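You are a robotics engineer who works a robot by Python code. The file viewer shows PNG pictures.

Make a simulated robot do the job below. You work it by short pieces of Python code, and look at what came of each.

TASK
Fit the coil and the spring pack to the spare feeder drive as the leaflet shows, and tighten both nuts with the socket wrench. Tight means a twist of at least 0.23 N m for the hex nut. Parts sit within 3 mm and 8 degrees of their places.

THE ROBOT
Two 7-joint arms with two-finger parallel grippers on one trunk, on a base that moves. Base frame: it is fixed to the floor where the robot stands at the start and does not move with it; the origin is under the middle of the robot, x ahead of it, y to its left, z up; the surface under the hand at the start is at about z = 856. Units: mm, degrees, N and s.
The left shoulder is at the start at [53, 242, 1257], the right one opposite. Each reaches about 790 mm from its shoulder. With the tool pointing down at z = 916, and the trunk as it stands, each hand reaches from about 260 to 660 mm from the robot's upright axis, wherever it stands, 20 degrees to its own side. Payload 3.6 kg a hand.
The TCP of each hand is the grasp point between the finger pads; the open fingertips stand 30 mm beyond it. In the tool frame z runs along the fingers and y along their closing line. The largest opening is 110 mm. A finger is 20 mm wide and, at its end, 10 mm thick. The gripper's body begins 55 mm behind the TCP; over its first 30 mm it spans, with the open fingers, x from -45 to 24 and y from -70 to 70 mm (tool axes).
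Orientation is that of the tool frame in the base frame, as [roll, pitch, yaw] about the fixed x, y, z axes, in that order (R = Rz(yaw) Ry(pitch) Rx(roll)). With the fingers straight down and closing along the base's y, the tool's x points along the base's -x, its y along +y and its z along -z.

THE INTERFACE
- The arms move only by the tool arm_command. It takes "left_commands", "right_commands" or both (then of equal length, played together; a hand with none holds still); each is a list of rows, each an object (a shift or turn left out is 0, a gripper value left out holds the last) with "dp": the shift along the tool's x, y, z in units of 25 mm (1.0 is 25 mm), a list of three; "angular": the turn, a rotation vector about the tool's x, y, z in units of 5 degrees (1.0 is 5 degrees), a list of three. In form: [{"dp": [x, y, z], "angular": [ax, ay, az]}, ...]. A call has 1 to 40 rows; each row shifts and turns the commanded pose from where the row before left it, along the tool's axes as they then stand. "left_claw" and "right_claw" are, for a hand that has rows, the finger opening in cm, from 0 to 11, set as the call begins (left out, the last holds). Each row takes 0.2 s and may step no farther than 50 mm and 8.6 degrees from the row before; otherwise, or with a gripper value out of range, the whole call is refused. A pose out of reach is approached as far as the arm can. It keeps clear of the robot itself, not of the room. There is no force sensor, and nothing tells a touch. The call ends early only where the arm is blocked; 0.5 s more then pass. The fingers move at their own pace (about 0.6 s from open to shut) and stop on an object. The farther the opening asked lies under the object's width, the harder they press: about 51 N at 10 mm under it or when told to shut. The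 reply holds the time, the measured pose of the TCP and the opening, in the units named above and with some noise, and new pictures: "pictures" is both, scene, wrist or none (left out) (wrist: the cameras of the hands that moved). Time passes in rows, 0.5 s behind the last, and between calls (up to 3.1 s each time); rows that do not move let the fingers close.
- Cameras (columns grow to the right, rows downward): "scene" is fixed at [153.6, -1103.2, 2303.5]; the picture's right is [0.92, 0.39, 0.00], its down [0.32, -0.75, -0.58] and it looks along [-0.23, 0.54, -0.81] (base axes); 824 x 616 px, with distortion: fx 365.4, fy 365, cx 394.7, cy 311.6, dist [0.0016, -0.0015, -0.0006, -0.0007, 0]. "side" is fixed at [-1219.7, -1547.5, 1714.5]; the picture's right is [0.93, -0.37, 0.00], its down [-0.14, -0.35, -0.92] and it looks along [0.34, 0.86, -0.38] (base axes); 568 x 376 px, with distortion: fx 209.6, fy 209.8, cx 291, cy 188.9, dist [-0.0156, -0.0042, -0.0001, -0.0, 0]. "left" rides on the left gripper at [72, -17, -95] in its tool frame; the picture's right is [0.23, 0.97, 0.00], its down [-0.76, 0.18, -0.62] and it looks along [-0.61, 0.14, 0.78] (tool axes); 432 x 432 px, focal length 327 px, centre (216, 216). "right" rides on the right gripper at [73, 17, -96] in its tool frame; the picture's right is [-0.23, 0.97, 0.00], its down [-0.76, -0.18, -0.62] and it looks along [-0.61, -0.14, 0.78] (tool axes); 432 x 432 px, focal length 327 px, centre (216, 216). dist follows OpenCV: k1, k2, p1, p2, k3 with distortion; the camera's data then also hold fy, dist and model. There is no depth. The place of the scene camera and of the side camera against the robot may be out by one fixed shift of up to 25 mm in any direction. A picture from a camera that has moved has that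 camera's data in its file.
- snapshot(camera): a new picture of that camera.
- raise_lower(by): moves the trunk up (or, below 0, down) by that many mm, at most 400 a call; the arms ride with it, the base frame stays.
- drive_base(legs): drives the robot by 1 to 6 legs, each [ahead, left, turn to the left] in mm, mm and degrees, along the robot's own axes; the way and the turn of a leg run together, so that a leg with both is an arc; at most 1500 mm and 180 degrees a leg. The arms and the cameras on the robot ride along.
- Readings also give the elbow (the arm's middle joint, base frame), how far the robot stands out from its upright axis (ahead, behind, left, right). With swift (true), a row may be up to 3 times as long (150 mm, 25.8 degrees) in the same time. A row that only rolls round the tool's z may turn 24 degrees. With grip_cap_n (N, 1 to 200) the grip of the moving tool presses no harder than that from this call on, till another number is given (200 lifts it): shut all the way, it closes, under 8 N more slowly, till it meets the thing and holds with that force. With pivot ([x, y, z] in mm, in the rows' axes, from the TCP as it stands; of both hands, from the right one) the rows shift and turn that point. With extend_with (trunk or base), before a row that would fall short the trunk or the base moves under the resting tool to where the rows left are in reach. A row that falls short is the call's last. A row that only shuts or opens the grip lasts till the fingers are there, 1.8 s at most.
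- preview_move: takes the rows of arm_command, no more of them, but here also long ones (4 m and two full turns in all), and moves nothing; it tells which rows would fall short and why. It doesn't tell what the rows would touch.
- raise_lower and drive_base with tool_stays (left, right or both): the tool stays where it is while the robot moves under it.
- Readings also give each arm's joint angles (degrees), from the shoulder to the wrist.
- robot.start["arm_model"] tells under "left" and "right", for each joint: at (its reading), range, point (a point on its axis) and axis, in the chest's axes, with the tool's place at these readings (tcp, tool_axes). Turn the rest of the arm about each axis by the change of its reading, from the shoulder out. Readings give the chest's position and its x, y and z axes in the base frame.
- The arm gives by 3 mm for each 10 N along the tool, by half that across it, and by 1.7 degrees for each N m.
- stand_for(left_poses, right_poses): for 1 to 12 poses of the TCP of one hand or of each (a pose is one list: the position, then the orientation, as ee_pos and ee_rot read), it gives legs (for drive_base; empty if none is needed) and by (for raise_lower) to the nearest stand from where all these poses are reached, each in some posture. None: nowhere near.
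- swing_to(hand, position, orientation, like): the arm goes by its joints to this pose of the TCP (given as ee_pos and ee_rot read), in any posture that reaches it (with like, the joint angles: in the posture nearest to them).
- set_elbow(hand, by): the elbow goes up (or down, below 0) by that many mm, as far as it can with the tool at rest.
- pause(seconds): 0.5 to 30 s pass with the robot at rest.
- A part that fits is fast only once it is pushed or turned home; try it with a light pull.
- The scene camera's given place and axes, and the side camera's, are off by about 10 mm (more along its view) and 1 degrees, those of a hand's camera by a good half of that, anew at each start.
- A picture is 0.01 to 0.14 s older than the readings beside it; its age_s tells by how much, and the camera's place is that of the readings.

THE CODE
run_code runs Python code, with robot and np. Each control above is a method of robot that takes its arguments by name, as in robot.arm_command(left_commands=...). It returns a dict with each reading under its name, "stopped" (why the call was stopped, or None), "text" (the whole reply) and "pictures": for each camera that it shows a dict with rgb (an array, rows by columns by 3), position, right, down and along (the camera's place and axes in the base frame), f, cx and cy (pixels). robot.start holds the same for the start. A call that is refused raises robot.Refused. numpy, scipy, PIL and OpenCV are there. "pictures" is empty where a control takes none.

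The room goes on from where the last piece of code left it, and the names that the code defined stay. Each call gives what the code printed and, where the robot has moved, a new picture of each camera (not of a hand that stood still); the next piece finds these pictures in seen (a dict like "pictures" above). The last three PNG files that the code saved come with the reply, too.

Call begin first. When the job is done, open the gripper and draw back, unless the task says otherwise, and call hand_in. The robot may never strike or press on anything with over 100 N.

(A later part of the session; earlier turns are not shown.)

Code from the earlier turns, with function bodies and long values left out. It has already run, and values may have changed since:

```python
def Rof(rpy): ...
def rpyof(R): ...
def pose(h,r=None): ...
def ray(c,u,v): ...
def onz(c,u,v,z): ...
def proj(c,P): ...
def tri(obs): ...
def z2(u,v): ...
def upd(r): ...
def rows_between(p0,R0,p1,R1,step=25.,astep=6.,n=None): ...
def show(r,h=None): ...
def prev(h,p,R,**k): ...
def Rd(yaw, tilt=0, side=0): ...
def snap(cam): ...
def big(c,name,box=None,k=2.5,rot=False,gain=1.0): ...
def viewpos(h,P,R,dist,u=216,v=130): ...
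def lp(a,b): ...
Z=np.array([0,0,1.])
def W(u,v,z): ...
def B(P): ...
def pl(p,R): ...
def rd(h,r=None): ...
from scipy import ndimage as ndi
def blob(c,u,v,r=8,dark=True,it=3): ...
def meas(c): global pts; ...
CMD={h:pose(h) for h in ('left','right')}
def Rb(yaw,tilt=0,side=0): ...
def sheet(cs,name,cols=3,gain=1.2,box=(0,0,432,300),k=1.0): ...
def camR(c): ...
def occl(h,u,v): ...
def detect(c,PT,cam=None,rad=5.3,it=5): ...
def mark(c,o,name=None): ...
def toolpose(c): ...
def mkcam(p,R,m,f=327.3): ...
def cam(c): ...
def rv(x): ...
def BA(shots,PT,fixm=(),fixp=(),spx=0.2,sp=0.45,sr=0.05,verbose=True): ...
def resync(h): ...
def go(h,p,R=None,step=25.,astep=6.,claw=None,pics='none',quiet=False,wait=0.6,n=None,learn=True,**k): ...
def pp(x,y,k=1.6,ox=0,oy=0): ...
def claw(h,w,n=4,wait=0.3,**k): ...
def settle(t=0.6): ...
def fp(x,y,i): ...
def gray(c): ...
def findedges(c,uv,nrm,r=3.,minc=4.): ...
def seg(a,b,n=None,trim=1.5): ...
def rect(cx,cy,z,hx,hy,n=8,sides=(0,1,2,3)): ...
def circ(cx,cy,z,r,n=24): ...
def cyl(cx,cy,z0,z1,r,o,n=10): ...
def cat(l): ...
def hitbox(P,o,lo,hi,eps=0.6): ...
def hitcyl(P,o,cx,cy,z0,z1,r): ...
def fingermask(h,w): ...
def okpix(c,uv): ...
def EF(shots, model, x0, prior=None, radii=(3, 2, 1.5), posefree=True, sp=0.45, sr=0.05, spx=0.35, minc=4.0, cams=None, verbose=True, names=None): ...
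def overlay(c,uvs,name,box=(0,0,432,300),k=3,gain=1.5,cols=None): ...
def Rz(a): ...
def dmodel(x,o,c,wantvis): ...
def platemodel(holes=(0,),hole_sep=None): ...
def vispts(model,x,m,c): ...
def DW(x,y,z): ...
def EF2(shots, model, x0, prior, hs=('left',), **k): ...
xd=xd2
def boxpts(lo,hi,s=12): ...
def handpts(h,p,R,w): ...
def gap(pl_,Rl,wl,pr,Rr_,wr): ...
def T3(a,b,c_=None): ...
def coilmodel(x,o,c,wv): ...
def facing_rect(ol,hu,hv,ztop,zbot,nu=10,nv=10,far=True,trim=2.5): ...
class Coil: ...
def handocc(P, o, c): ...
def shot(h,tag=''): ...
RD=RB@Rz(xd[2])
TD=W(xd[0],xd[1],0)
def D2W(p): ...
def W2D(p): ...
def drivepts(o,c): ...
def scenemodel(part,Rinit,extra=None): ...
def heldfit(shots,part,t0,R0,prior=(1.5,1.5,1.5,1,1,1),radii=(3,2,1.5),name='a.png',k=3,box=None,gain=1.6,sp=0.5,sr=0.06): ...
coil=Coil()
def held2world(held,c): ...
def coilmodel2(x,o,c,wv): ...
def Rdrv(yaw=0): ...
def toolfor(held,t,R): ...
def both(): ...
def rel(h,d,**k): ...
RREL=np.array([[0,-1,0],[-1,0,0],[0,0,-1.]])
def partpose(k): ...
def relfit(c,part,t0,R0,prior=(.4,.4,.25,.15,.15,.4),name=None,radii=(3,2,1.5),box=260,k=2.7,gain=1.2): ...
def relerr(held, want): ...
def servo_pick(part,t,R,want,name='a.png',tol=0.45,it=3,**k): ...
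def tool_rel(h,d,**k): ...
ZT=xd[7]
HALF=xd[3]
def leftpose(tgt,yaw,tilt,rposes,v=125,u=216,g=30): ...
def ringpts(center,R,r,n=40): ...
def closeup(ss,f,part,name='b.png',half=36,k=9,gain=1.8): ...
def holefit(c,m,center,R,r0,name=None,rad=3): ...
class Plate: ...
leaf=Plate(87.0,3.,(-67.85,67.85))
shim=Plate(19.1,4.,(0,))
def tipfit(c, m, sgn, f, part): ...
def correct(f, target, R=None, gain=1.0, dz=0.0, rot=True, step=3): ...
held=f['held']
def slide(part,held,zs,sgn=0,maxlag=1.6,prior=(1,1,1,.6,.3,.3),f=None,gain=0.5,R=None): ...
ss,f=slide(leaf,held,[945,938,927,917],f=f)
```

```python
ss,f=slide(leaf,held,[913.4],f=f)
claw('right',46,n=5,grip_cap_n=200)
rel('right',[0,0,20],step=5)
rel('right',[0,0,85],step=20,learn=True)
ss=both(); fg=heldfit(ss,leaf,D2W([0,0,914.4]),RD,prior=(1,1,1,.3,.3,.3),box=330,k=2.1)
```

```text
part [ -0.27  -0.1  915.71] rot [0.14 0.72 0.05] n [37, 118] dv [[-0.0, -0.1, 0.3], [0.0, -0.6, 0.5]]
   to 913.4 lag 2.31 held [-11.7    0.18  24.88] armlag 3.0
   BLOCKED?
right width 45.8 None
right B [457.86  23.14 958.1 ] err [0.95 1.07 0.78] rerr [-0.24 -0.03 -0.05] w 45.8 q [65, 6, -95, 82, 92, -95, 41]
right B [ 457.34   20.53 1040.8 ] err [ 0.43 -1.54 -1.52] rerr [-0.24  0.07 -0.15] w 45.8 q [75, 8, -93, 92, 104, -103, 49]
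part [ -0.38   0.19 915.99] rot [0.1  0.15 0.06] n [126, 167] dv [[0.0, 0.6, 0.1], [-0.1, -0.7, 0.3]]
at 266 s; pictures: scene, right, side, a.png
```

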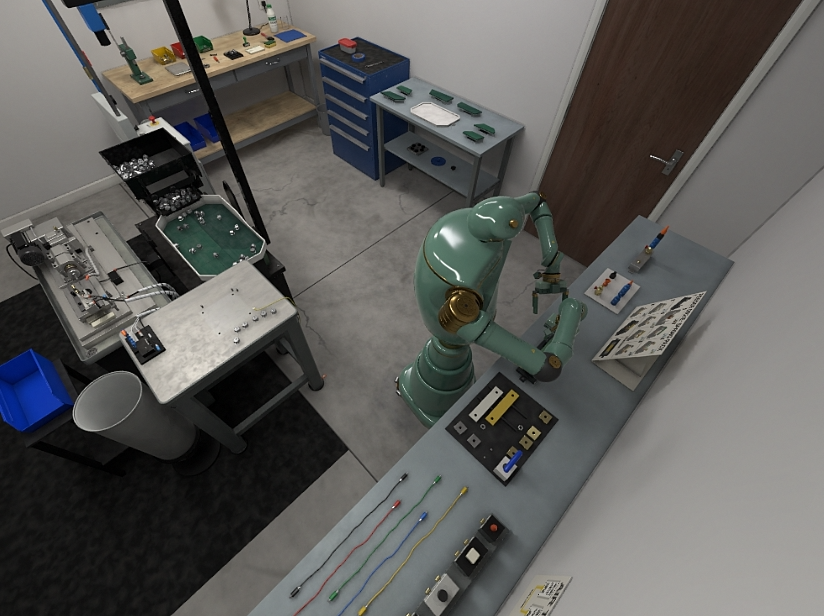

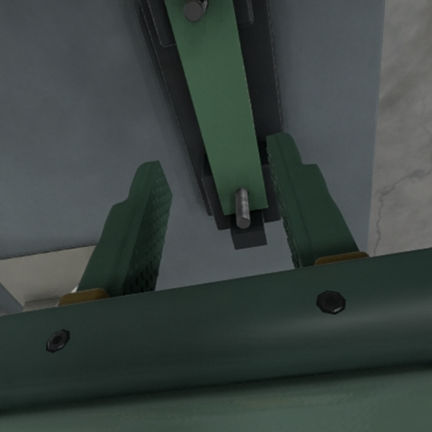

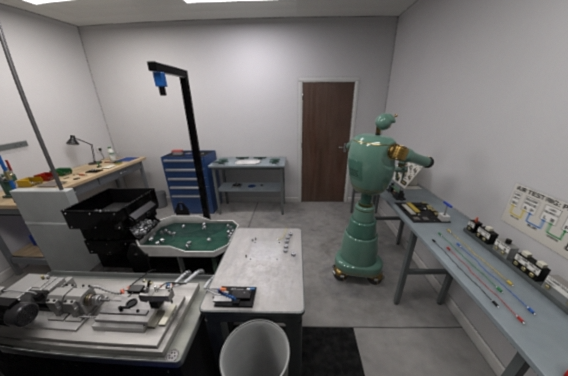

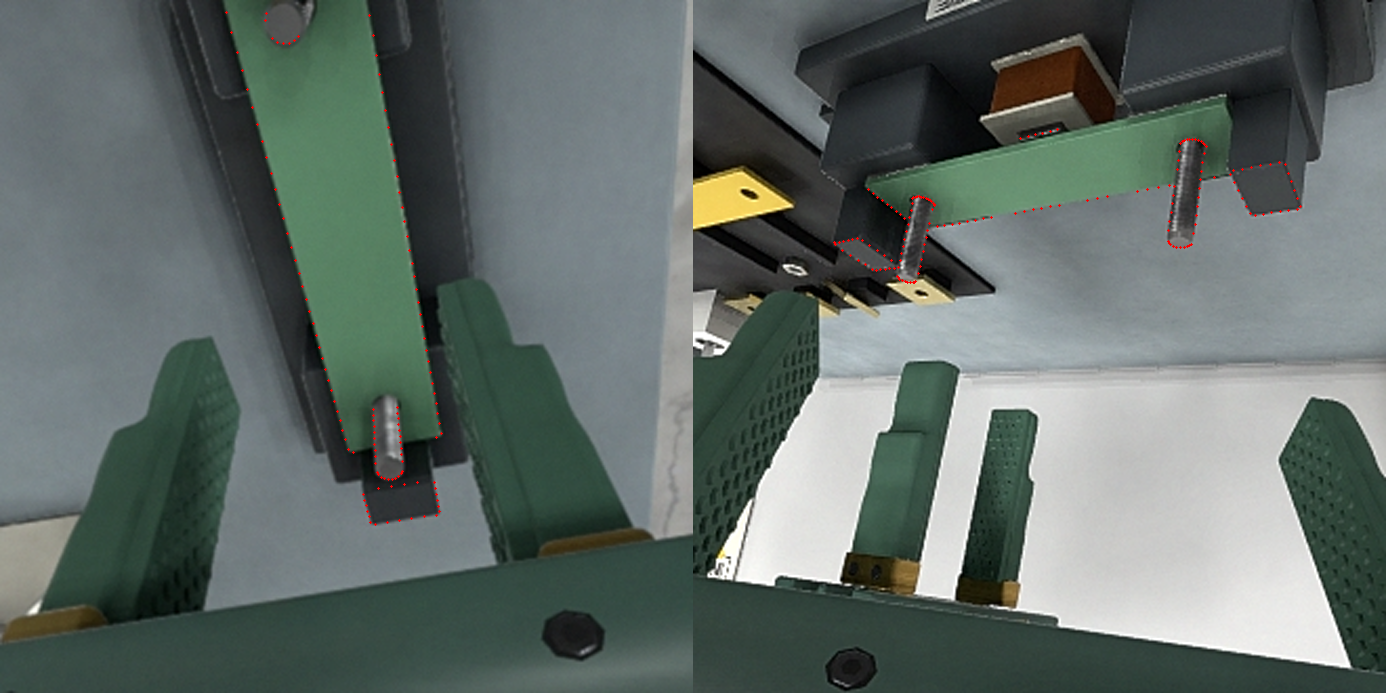

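```python
cl=ss[1]; m=fg['cams'][1]
def thm(x,o,c,wv):
    pl_=Plate(87.0,x[0],(-67.85,67.85)); t=fg['t']+[0,0,x[1]]; P,T,vis=pl_.pts(fg['R'].T@(o-t)); vis=np.ones(len(P),bool) if not wv else vis
    return P@fg['R'].T+t,T@fg['R'].T,vis
overlay(cl,[proj(m,np.concatenate([seg(D2W([-19.4,-87,z]),D2W([-19.4,87,z]),40)[0] for z in (915.8,911.6)]))],'a.png',box=(70,20,330,130),k=5.3,gain=1.9)
for yy in (-60,-30,0,30,60,80):
    zs=np.arange(907,920,0.5); uv=proj(m,np.array([D2W([-19.4,yy,z]) for z in zs]))
    print(yy,ndi.map_coordinates(cl['rgb'][...,1].astype(float),[uv[:,1],uv[:,0]],order=1).round().astype(int))
print(zs)
```

```text
-60 [28 27 25 22 22 23 24 26 40 59 64 59 55 55 56 57 60 68 75 72 68 68 69 69 67 67]
-30 [ 7  7  7  7  7  7  5  3 14 25 51 86 94 88 85 83 86 94 95 91 88 88 87 88 88 89]
0 [17 15 18 22 26 31 33 32 32 42 59 68 74 76 75 75 76 84 95 94 89 88 88 88 88 88]
30 [44 43 42 43 43 43 43 43 42 41 55 71 74 78 75 75 77 83 95 97 91 89 89 89 89 89]
60 [31 29 28 27 26 27 27 24 24 27 44 75 69 50 52 53 54 65 85 86 79 80 80 80 80 79]
80 [26 25 24 23 21 20 19 19 20 26 42 72 68 54 54 54 55 67 84 73 65 64 64 66 66 66]
[907.  907.5 908.  908.5 909.  909.5 910.  910.5 911.  911.5 912.  912.5 913.  913.5 914.  914.5 915.  915.5 916.  916.5 917.  917.5 918.  918.5 919.  919.5]
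at 266 s; pictures: a.png
```

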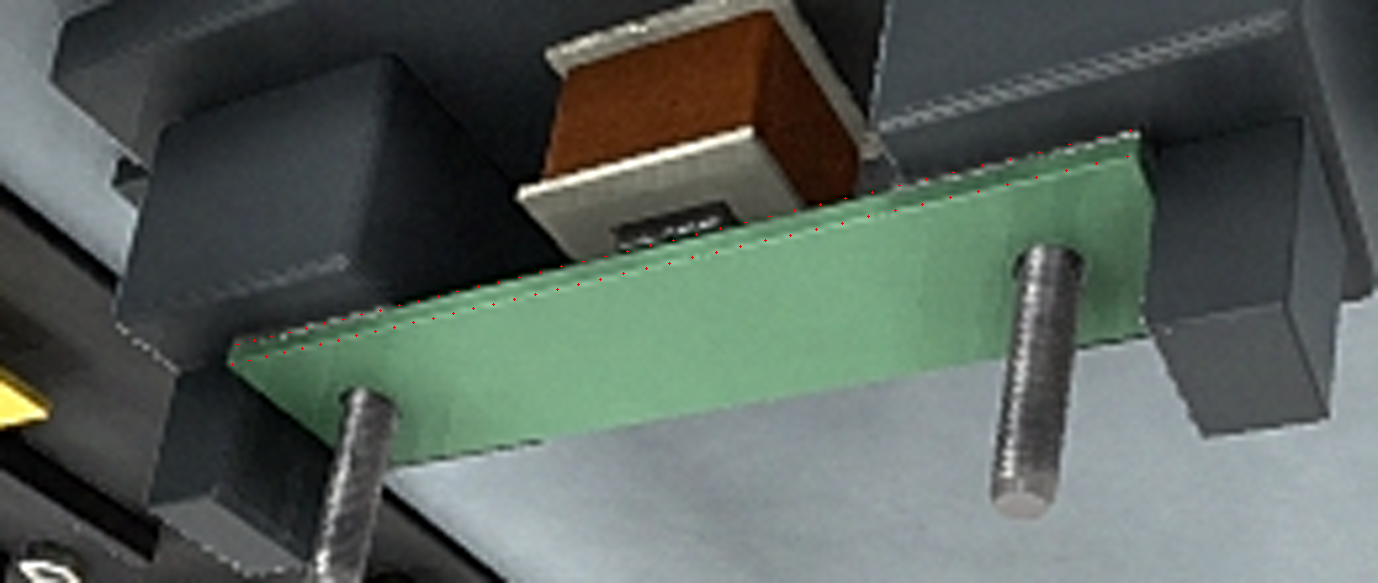

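```python
leaf.th=3.5
STATIC=[(coil,D2W([-0.5,0.2,896.7]),RD,False),(leaf,fg['t']-[0,0,0.2],fg['R'],True)]
_dm=dmodel
def stacktop(sgn): 
    return max([911.5]+[t[2] for p_,t,R,_ in STATIC if isinstance(p_,Plate) and (p_.hv>30 or np.sign(W2D(t)[1])==sgn)])
def drivepts(o,c):
    ol=W2D(o); L=[]; vis=[]
    for s_ in (-1,1):
        zs=stacktop(s_)
        P,T=cyl(0,s_*HALF,zs+4,ZT-4,4.72,ol,12); L.append((P,T)); vis+=[np.hypot(ol[0],ol[1]-s_*HALF)>30]*24
        P,T=circ(0,s_*HALF,ZT,xd[8],24); L.append((P,T)); vis+=list((P[:,:2]-[0,s_*HALF])@(ol[:2]-[0,s_*HALF])<0)
        P,T=rect(0,s_*(xd[14]+xd[15])/2,xd[12],xd[13],(xd[15]-xd[14])/2,7); L.append((P,T)); inner=np.abs(np.abs(P[:,1])-xd[14])<0.01
        vis+=list(~inner&~hitcyl(P,ol,0,s_*HALF,912,ZT,6.2))
    P,T=cat(L); P=P@RD.T+TD; T=T@RD.T; vis=np.array(vis); own=np.full(len(P),-1)
    for i,(p_,t,R,use) in enumerate(STATIC):
        if not use: continue
        Pi,Ti,vi=p_.pts(R.T@(o-t)); Pi=Pi@R.T+t; Pl=W2D(Pi)
        for s_ in (-1,1):
            a,b=sorted((s_*87,s_*107.6)); vi=vi&~hitbox(Pl,ol,(-15,a-1,850),(15,b+1,940),0.)&~hitcyl(Pl,ol,0,s_*HALF,912,ZT,6.2)&(np.hypot(Pl[:,0],Pl[:,1]-s_*HALF)>7)
        P=np.concatenate([P,Pi]);T=np.concatenate([T,Ti@R.T]);vis=np.concatenate([vis,vi]);own=np.concatenate([own,np.full(len(Pi),i)])
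    for i,(p_,t,R,use) in enumerate(STATIC):
        lo,hi=p_.box(); vis&=~(hitbox((P-t)@R,R.T@(o-t),np.array(lo)-1,np.array(hi)+1,0)&(own!=i))
    return P,T,vis
def pick(key,part,want,opening,t=None,R=None,high=1010,via=True,name='a.png'):
    if t is None: t,R=partpose(key)
    p,Rt=toolfor(want,t,R)
    go('right',[p[0],p[1],high],Rt,claw=opening/10.,step=28,grip_cap_n=200)
    go('right',p+[0,0,20],Rt,step=15)
    hv=(want[0]+Rt.T@np.array([0,0,-20.]),want[1])
    h=servo_pick(part,t,R,hv,name=name,box=260,k=3.5)
    return t,R,h,hv
def grab(part,t,R,h,hv,want,force=45,lift=(15,60),name='a.png'):
    d,a=relerr(h,hv); p0,R0=CMD['right']
    go('right',p0+R0@d*0.7+[0,0,-20],step=4,learn=False,quiet=True)
    for i in range(2):
        c=shot('right'); h,n_=relfit(c,part,t,R); d,a=relerr(h,want); dw=B(CMD['right'][1]@d); print('  down',h[0],'need(bench)',dw,a)
        if abs(dw[2])<0.7 or i==1: break
        go('right',CMD['right'][0]+[0,0,dw[2]],learn=False,quiet=True)
    claw('right',0,n=8,grip_cap_n=force)
    c=shot('right'); h,n_=relfit(c,part,t,R,prior=(.7,.5,.3,.3,.3,1.5)); print('  shut',h[0],relerr(h,want))
    rel('right',[0,0,lift[0]],step=4,quiet=True); rel('right',[0,0,lift[1]],step=15)
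    c=shot('right'); h2,n_=relfit(c,part,*held2world(h,c),prior=(.3,.3,.3,1,.5,.5),name=name,box=200,k=4,gain=1.4); print('  lifted',h2[0],relerr(h2,want))
    return h2
go('right',W(520,-120,1030),step=25)
want=(np.array([0,0,25.3]),RREL.T.copy())
t,R,h,hv=pick('s1',shim,want,48)
```

```text
right B [ 520.92 -119.02 1030.3 ] err [0.92 0.98 0.3 ] rerr [ 0.08  0.06 -0.04] w 45.8 q [72, 35, -91, 108, 100, -101, 38]
right B [ 615.42 -182.22 1009.9 ] err [ 0.74  0.3  -0.1 ] rerr [ 0.3  -0.2  -0.06] w 47.8 q [68, 43, -86, 94, 100, -95, 13]
right B [ 615.1  -184.53  916.8 ] err [ 0.42 -2.01 -1.01] rerr [ 0.3  -0.2  -0.06] w 47.8 q [59, 38, -86, 82, 89, -84, 4]
  in tool [-0.37  0.51 45.76] need [-0.69  0.39  0.46] [-0.15  0.41  0.01] n 68
  in tool [ 1.22  0.79 45.44] need [0.94 0.68 0.14] [-0.14  0.36 -0.08] n 68
  in tool [ 0.36  0.25 44.53] need [ 0.08  0.11 -0.77] [-0.18  0.36 -0.07] n 68
at 275 s; pictures: scene, right, side, a.png
```

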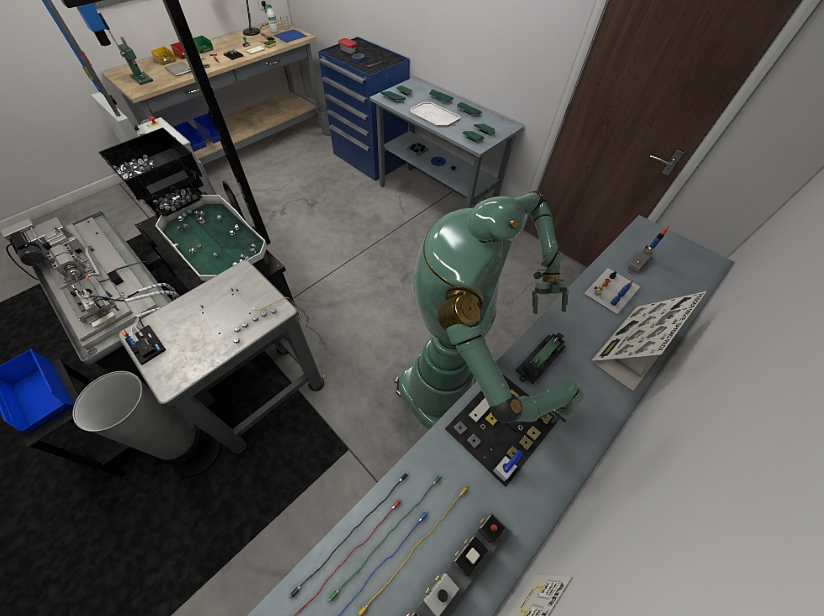

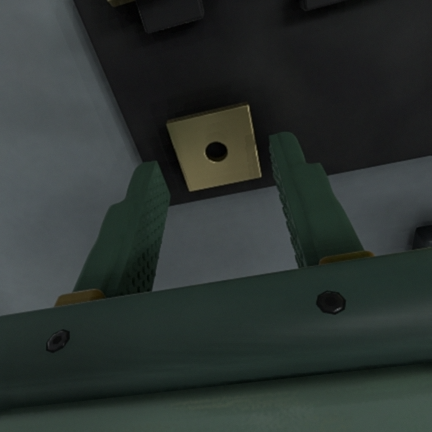

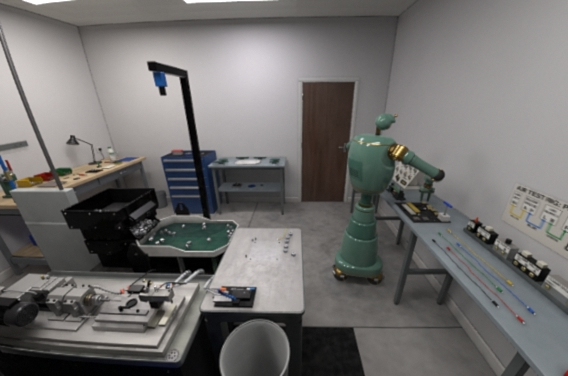

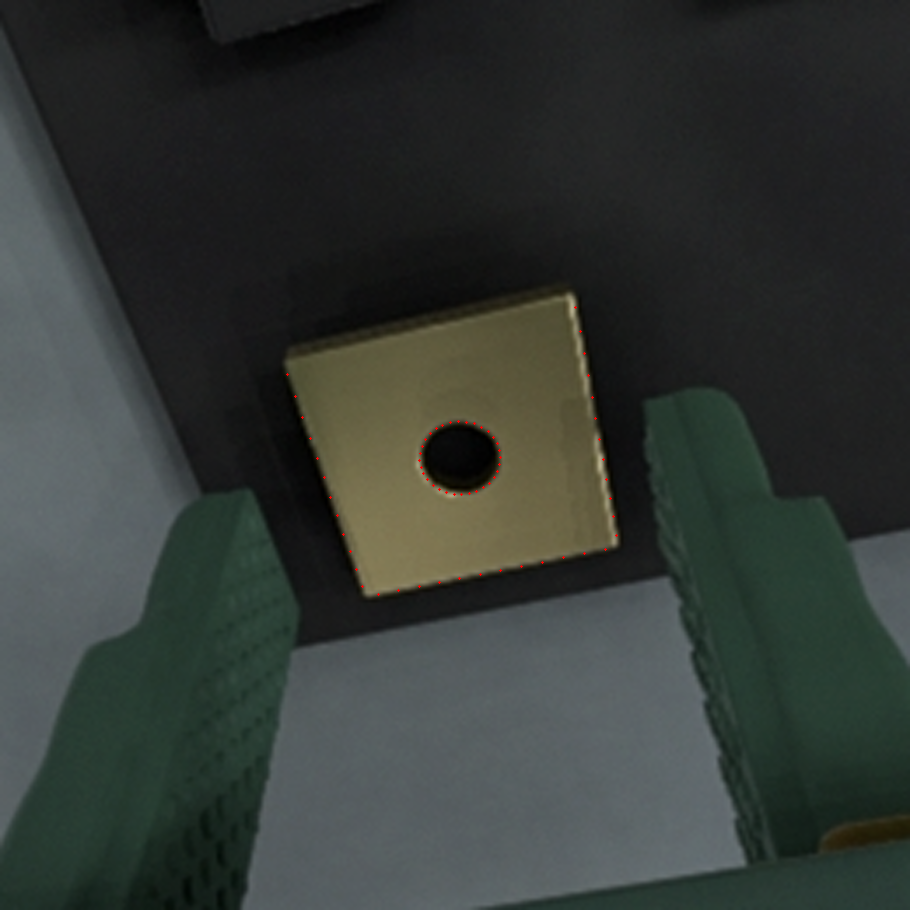

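```python
def _pts(s,ol,c=None):
    q=[(-s.hu,-s.hv),(s.hu,-s.hv),(s.hu,s.hv),(-s.hu,s.hv)]; nn=[(0,-1),(1,0),(0,1),(-1,0)]; L=[];vis=[]
    for i in range(4):
        n_=36 if (s.hv>30 and i%2) else 12; fa=(ol[:2]-q[i])@nn[i]; px=fa*s.th/np.linalg.norm(ol)**2*327
        L.append(seg((*q[i],0),(*q[(i+1)%4],0),n_,2.)); vis+=[bool(px>2.2 or px<0.7)]*n_
        L.append(seg((*q[i],-s.th),(*q[(i+1)%4],-s.th),n_,2.)); vis+=[bool(px>4)]*n_
    for hy in s.holes:
        Pc,Tc=circ(0,hy,0,s.rh,32); L.append((Pc,Tc)); vis+=[True]*32
    P,T=cat(L); return P,T,np.array(vis)
Plate.pts=_pts; shim.rh=5.4; shim.hu=shim.hv=19.15
held=grab(shim,t,R,h,hv,want)
```

```text
down [ 0.44 -0.25 25.95] need(bench) [ 0.32 -0.33 -0.65] [-0.15  0.25  0.  ]
right width 37.6 None
  shut [ 0.48  0.18 26.48] (array([0.36, 0.09, 1.18]), array([-0.22,  0.25, -0.04]))
right B [ 614.18 -183.4   972.8 ] err [ 0.61 -0.37  0.15] rerr [ 0.27 -0.18 -0.12] w 37.6 q [64, 41, -85, 90, 95, -91, 10]
  lifted [ 0.4   0.22 26.75] (array([0.16, 0.01, 1.45]), array([-0.48,  0.52, -0.13]))
at 283 s; pictures: scene, right, side, a.png
```

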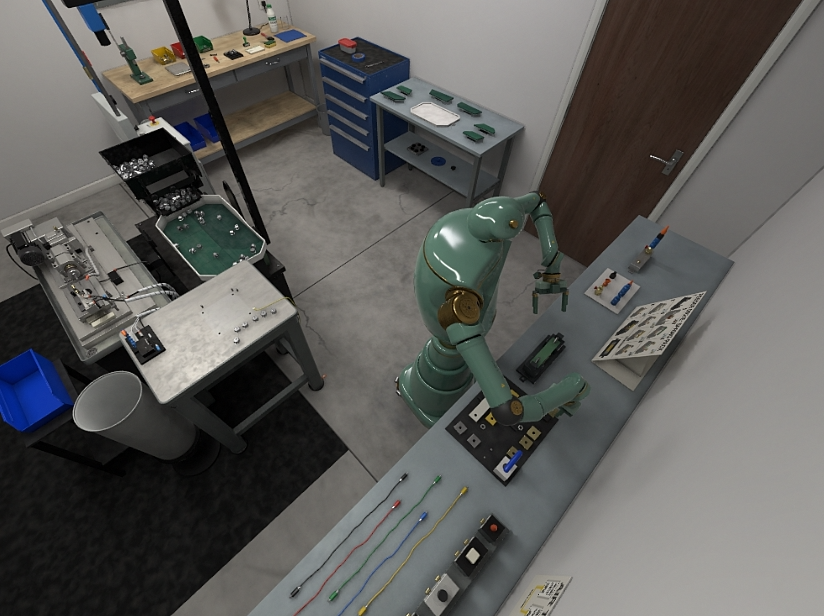

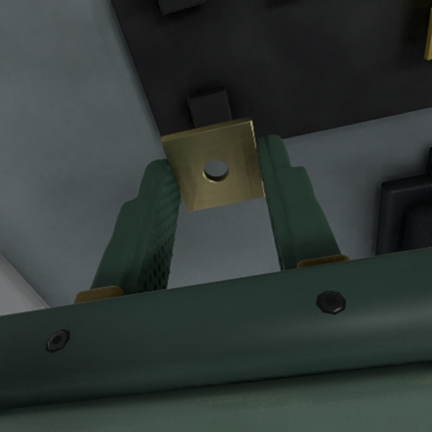

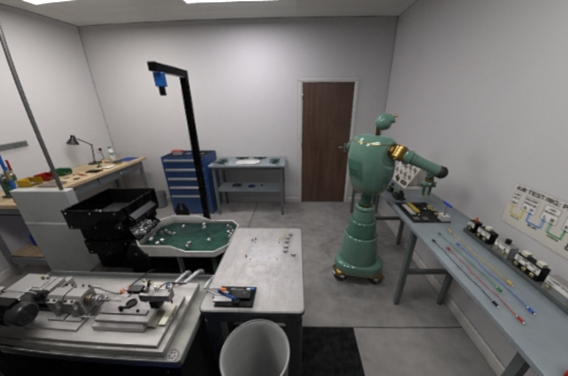

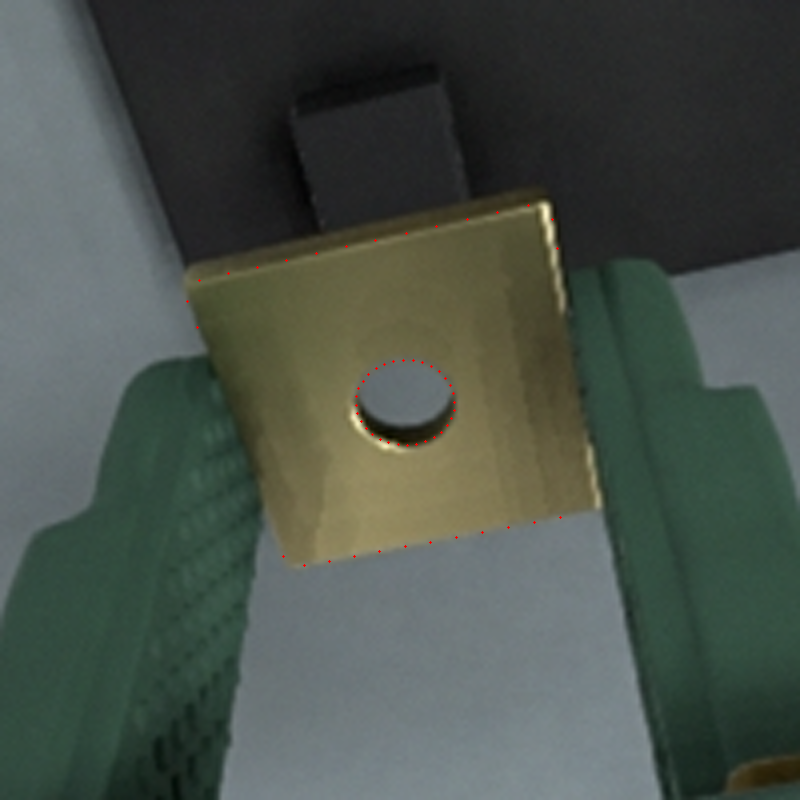

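```python
def approach(part,held,sgn,lyaw=-50,ltilt=40,gap0=12,g=30):
    p,Rt=toolfor(held,D2W([0,sgn*HALF,ZT+part.th+gap0]),RD)
    rps=[(p+RD@np.array([0,dy,dz]),Rt) for dy,dz in ((0,45),(0,15),(0,-20),(0,-55),(-50,45))]
    PL=leftpose(D2W([0,(sgn*HALF-12) if sgn else 25,945]),lyaw,ltilt,rps,v=110,g=g); print('left',B(PL[0]),PL[2:])
    if np.linalg.norm(PL[0]-CMD['left'][0])>3: go('left',PL[0],PL[1],step=20,quiet=True)
    p0=CMD['right'][0]; zt=p[2]+30
    if p0[2]<zt-5: go('right',[p0[0],p0[1],zt],step=20,quiet=True,wait=0)
    go('right',p+[0,0,30],Rt,step=25)
    go('right',p,Rt,step=10,quiet=True)
    ss=both(); f=heldfit(ss,part,*held2world(held,ss[0]),prior=(1,1,1,.3,.3,.3),box=200,k=3.4); print('held',f['held'][0])
    return ss,f
def align(part,f,sgn,gapz=2.0,tol=0.35,it=4):
    held=f['held']
    for i in range(it):
        correct(f,[0,sgn*HALF,ZT+part.th+gapz])
        ss=both(); f=heldfit(ss,part,*held2world(held,ss[0]),prior=(1,1,1,.3,.3,.3),name=None)
        q=W2D(f['t'])-[0,sgn*HALF,ZT+part.th]; print('   off',q,'held',f['held'][0])
        if np.abs(q[:2]).max()<tol: break
    closeup(ss,f,part)
    return ss,f
ss,f=approach(shim,held,1)
```

```text
left [ 369.69  183.35 1068.59] (300, np.float64(32.31922932933877))
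right B [ 456.33  101.47 1029.2 ] err [-0.36 -0.53  1.69] rerr [ 0.27  0.18 -0.  ] w 37.6 q [73, -7, -90, 68, 102, -101, 40]
part [  0.51  67.94 969.4 ] rot [ 0.97 -0.05  0.3 ] n [84, 154] dv [[-0.1, -0.5, 0.2], [0.1, 1.1, 0.6]]
held [-0.43  0.03 28.16]
at 291 s; pictures: scene, right, left, side, a.png
```

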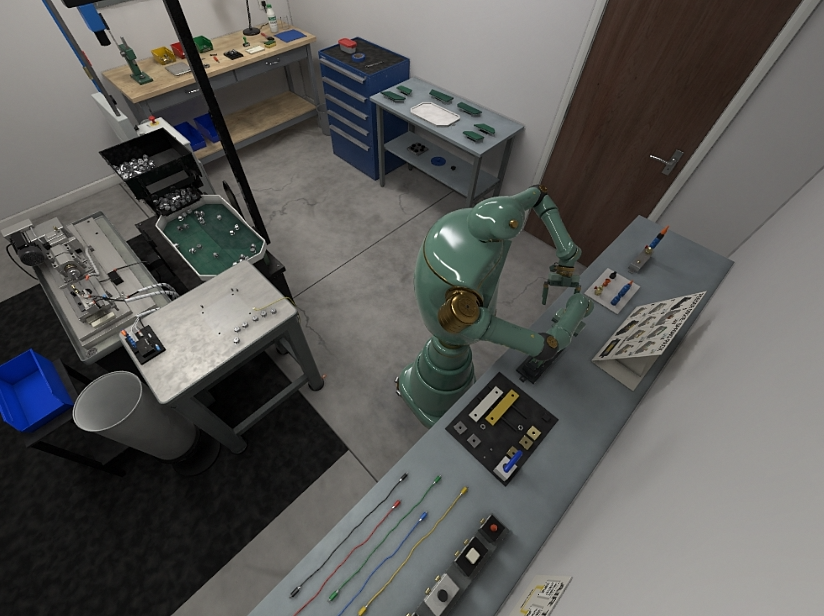

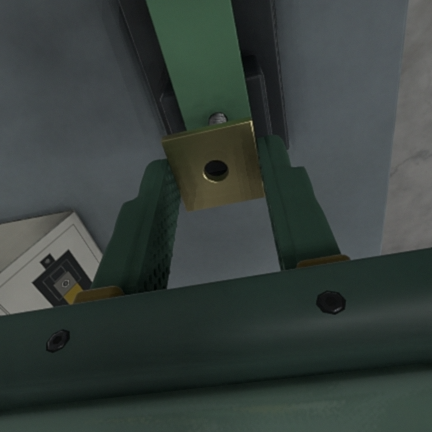

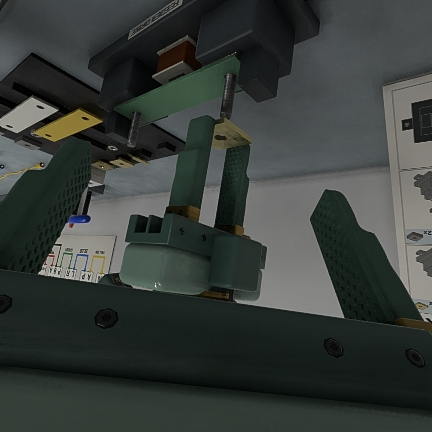

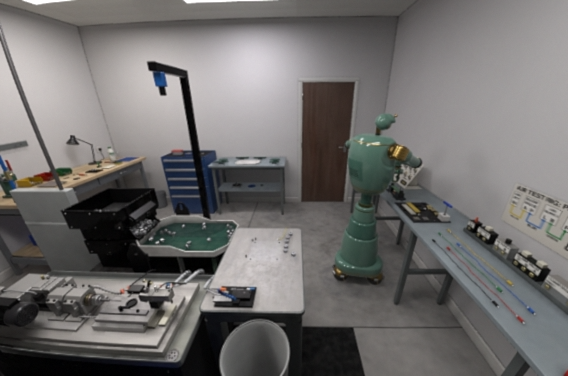

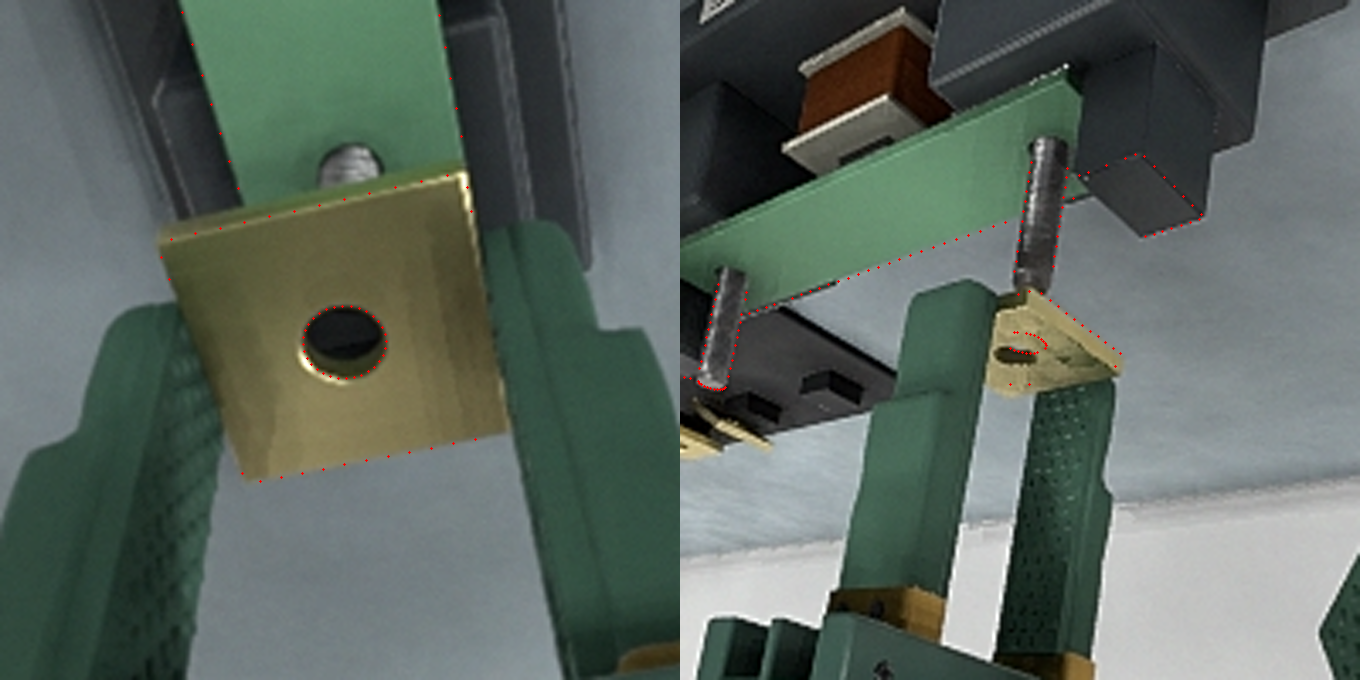

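```python
def edgescore(c,m,part,t,R):
    P,T,vis=part.pts(R.T@(m['position']-t),c); P=P@R.T+t; T=T@R.T
    vis=vis&~handocc(P,m['position'],c); Pl=W2D(P); od=W2D(m['position'])
    for s_ in (-1,1):
        a,b=sorted((s_*88,s_*107.6)); vis&=~hitbox(Pl,od,(-15,a-1,850),(15,b+1,940),0.)
        if t[2]<ZT+0.5: vis&=~hitcyl(Pl,od,0,s_*HALF,911,955,5.5)
    uv=proj(m,P); t_=proj(m,P+0.1*T)-uv; t_/=np.linalg.norm(t_,axis=1,keepdims=True); nr=np.stack([-t_[:,1],t_[:,0]],1); vis&=okpix(c,uv)
    if vis.sum()<5: return 0.
    a,b=uv[vis]+0.6*nr[vis],uv[vis]-0.6*nr[vis]
    g=np.linalg.norm(np.stack([ndi.map_coordinates(G,[a[:,1],a[:,0]],order=1)-ndi.map_coordinates(G,[b[:,1],b[:,0]],order=1) for G in gray(c)],1),axis=1)
    return float(np.sqrt(g).mean())
def leftpnp(c,part,t,R):
    mdl=scenemodel(part,R)
    def m2(x,o,c,wv):
        P,T,vis=mdl(np.array([*W2D(t),0,0,0]),o,c,wv)
        if wv: vis=vis.copy(); vis[:len(part.pts(np.array([1.,1,100]))[0])]=False
        return P,T,vis
    x,cm_,D,dv=EF([c],m2,[0.],prior=[1.],verbose=False,sp=0.6,sr=0.07); return cm_[0],dv[0]
_heldfit=heldfit
def heldfit(shots,part,t0,R0,search=True,**k):
    if search and len(shots)==2:
        ml,dvl=leftpnp(shots[1],part,t0,R0); best=[]
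        for dz in np.arange(-2,3.6,0.5):
            for dl in np.arange(-1.5,1.6,0.5):
                d=np.array([0,0,dz])+dl*np.cross(ml['along'],Z)/np.linalg.norm(np.cross(ml['along'],Z))
                best.append((edgescore(shots[1],ml,part,t0+d,R0)*np.exp(-0.01*((dz-0.7)**2+dl**2)),dz,dl,d))
        best.sort(key=lambda a:-a[0]); d=best[0][3]
        tp=toolpose(shots[0]); shots[0]['tp']=(tp[0]+0.6*d,tp[1]); tl=toolpose(shots[1]); shots[1]['tp']=(tl[0]+dvl[:3],rv(dvl[3:])@tl[1])
        t0=t0+d; k.setdefault('radii',(2,1.5,1.2)); print('   start',[round(float(a),1) for a in best[0][:3]],end=' ')
    return _heldfit(shots,part,t0,R0,**k)
f=heldfit(ss,shim,*held2world(held,ss[0]),prior=(1,1,1,.3,.3,.3),box=110,k=6.2); print(f['held'][0])
```

```text
start [5.9, 2.5, 1.5] part [  0.19  65.76 972.61] rot [0.39 0.39 0.01] n [84, 154] dv [[0.1, -1.2, 0.2], [0.1, 0.5, 0.2]]
[ 0.51  0.23 26.49]
at 291 s; pictures: a.png
```

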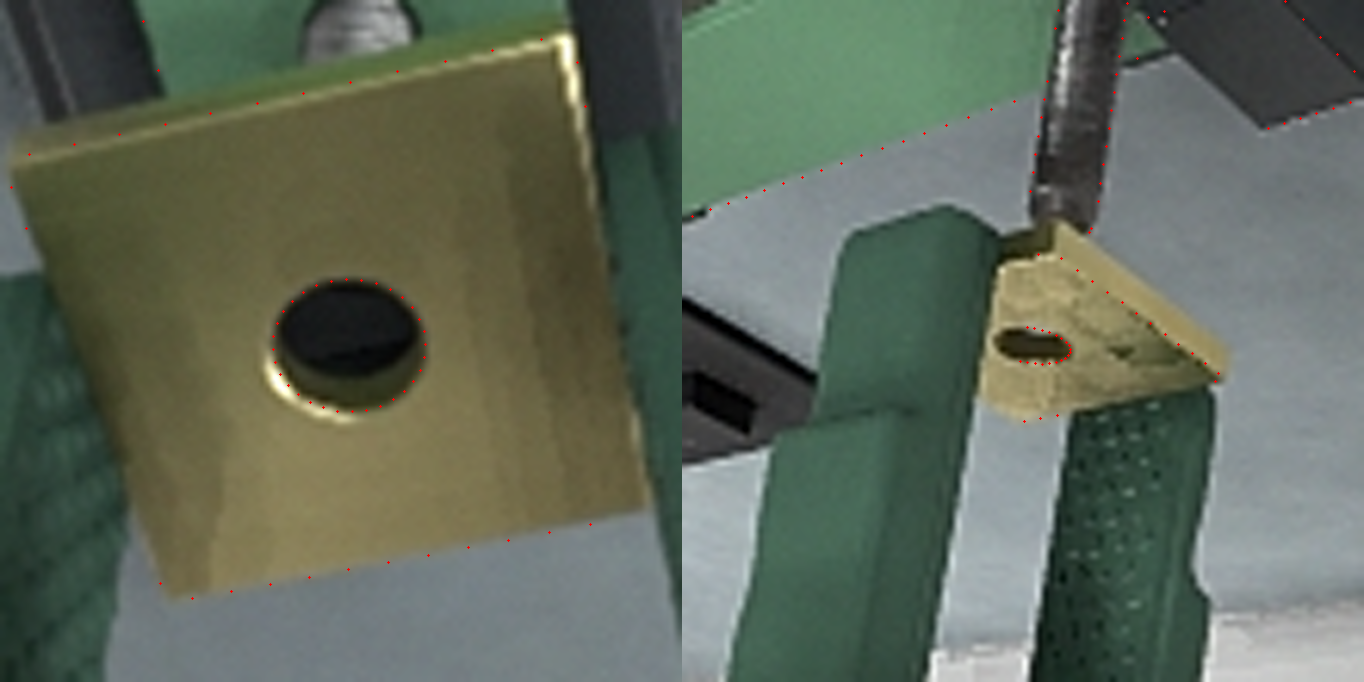

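```python
shim.th=4.5
ss,f=align(shim,f,1)
```

```text
start [5.7, 1.0, 1.5] part [  0.53  68.43 961.38] rot [-0.1  -0.16  0.09] n [91, 138] dv [[-0.7, -0.8, 0.2], [0.1, 0.5, 0.3]]
   off [0.53 0.55 2.12] held [ 0.46  0.21 26.58]
   start [6.1, 2.0, 1.5] part [ -0.38  68.1  960.93] rot [-0.18 -0.21  0.01] n [91, 137] dv [[-0.1, -0.9, 0.2], [0.1, 0.4, 0.3]]
   off [-0.38  0.22  1.67] held [ 0.54  0.23 26.44]
   start [6.0, 2.0, 1.5] part [ -0.    68.4  961.43] rot [ 0.    0.22 -0.03] n [90, 141] dv [[0.4, -1.6, -0.1], [0.1, 0.5, 0.3]]
   off [-0.    0.52  2.17] held [ 0.55  0.24 26.41]
   start [6.1, 1.5, 1.0] part [ -0.92  67.71 961.11] rot [0.19 0.15 0.06] n [91, 142] dv [[0.0, -1.4, 0.1], [0.0, 0.7, 0.3]]
   off [-0.92 -0.17  1.85] held [ 0.51  0.22 26.5 ]
at 296 s; pictures: scene, right, side, b.png
```

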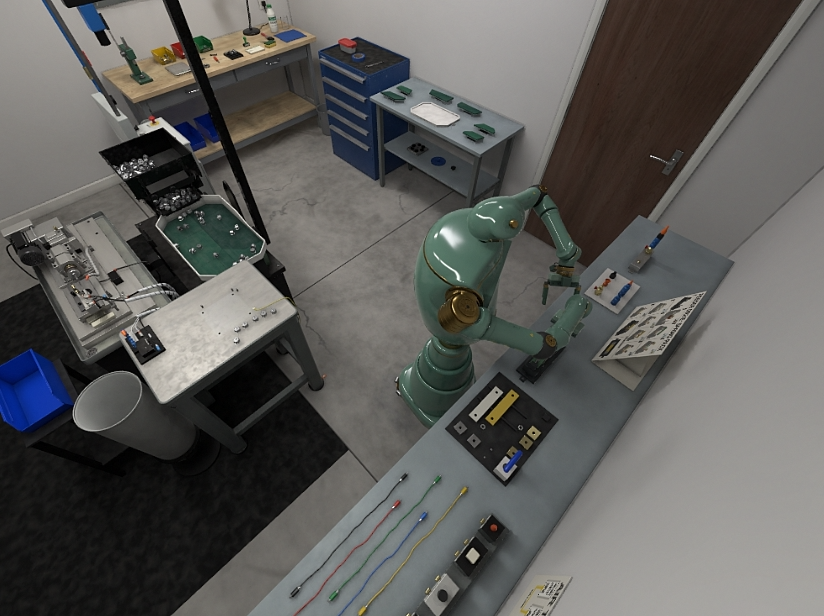

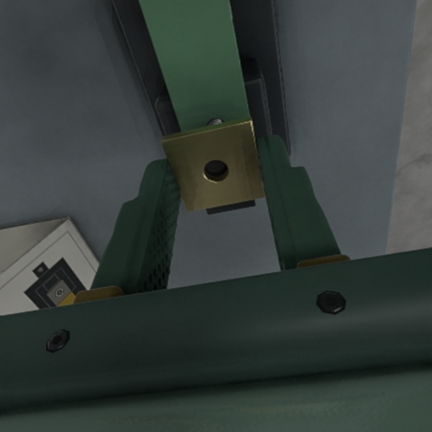

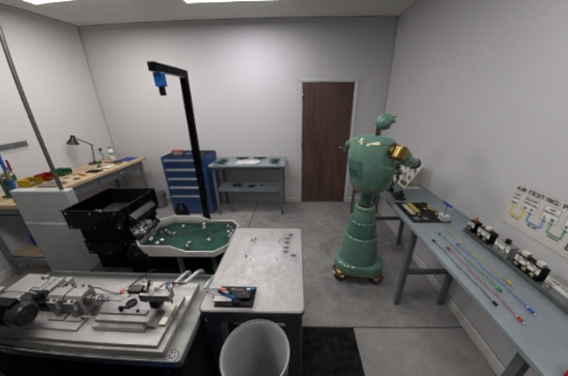

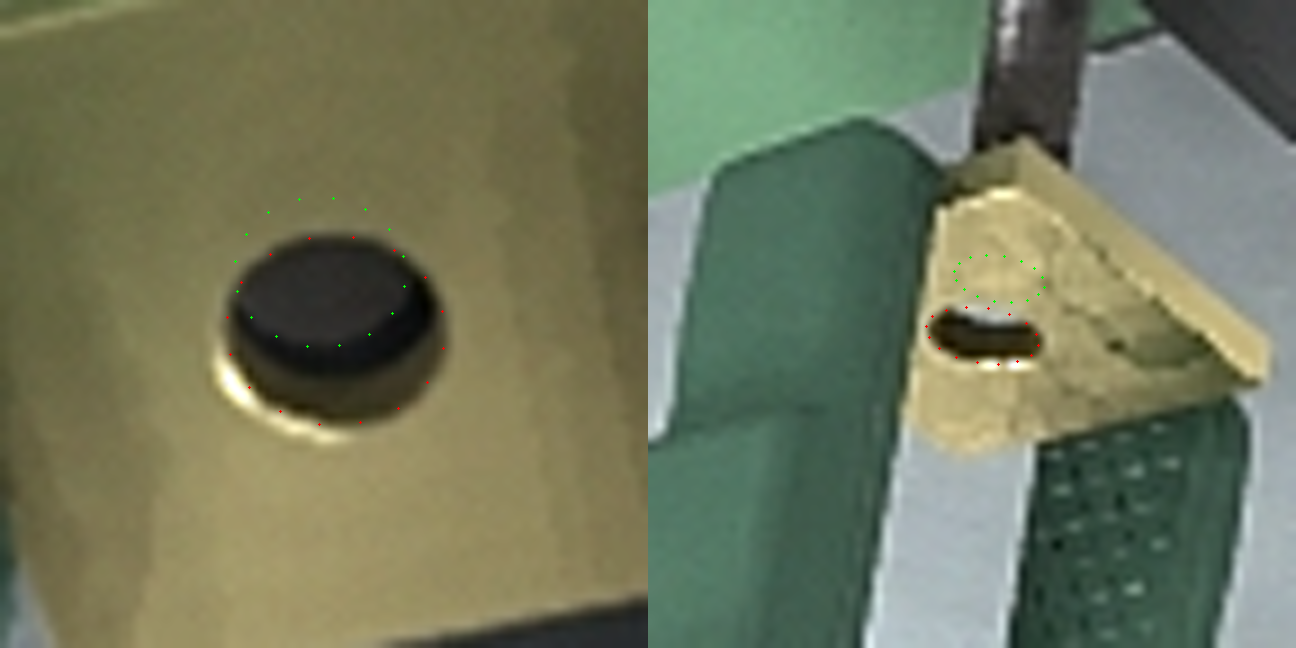

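```python
def enter(part,f,sgn,depth=2.5):
    held=f['held']; q=W2D(f['t'])-[0,sgn*HALF,ZT+part.th]
    rel('right',[-0.75*q[0],-0.75*q[1],-q[2]-depth],step=1,quiet=True)
    ss=both(); f=heldfit(ss,part,*held2world(held,ss[0]),prior=(1,1,1,.6,.6,.3),name=None)
    q=W2D(f['t'])-[0,sgn*HALF,ZT+part.th]; print('   entered',q,'held',f['held'][0],'armlag',round(pose('right')[0][2]-CMD['right'][0][2],1)); closeup(ss,f,part)
    return ss,f,q[2]<-depth+1.2
held=f['held']
ss,f,ok=enter(shim,f,1)
if ok: ss,f=slide(shim,held,[946,938,928,922.5],sgn=1,f=f)
heldfit(ss,shim,*held2world(held,ss[0]),prior=(1,1,1,.6,.6,.3),box=150,k=4.6,search=False);
```

```text
start [6.4, 1.0, 1.5] part [  0.45  67.52 956.14] rot [ 0.28 -0.25 -0.03] n [93, 139] dv [[0.1, -1.1, 0.1], [-0.0, 0.2, 0.2]]
   entered [ 0.45 -0.36 -3.11] held [ 0.45  0.25 26.6 ] armlag 0.2
   start [5.5, 0.0, 1.0] part [ -0.25  68.03 946.04] rot [-0.29 -0.25  0.  ] n [88, 121] dv [[-0.0, -0.4, -0.3], [0.1, 0.4, 0.4]]
   to 946 lag 0.04 held [ 0.7   0.08 26.1 ] armlag 0.3
   start [4.7, 0.0, 1.5] part [  0.44  68.16 938.35] rot [ 0.26  0.08 -0.17] n [86, 116] dv [[-0.1, -0.8, -0.3], [0.0, 0.2, 0.2]]
   to 938 lag 0.35 held [ 0.56  0.09 26.41] armlag 1.5
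   start [5.3, 1.5, 1.0] part [ -0.62  68.47 927.86] rot [0.48 0.09 0.04] n [90, 92] dv [[0.5, -0.6, -0.1], [0.0, 0.4, 0.2]]
   to 928 lag -0.14 held [ 0.54  0.18 26.27] armlag 0.4
   start [5.0, 0.5, 1.0] part [  0.57  68.19 923.12] rot [0.54 0.1  0.14] n [88, 81] dv [[0.1, -0.3, 0.2], [0.1, 0.2, 0.1]]
   to 922.5 lag 0.62 held [ 0.5   0.13 26.43] armlag -0.3
part [  0.6   68.17 923.04] rot [ 0.57 -0.13  0.08] n [89, 82] dv [[0.0, -0.4, 0.2], [0.1, 0.2, 0.2]]
at 305 s; pictures: scene, right, side, b.png, a.png
```

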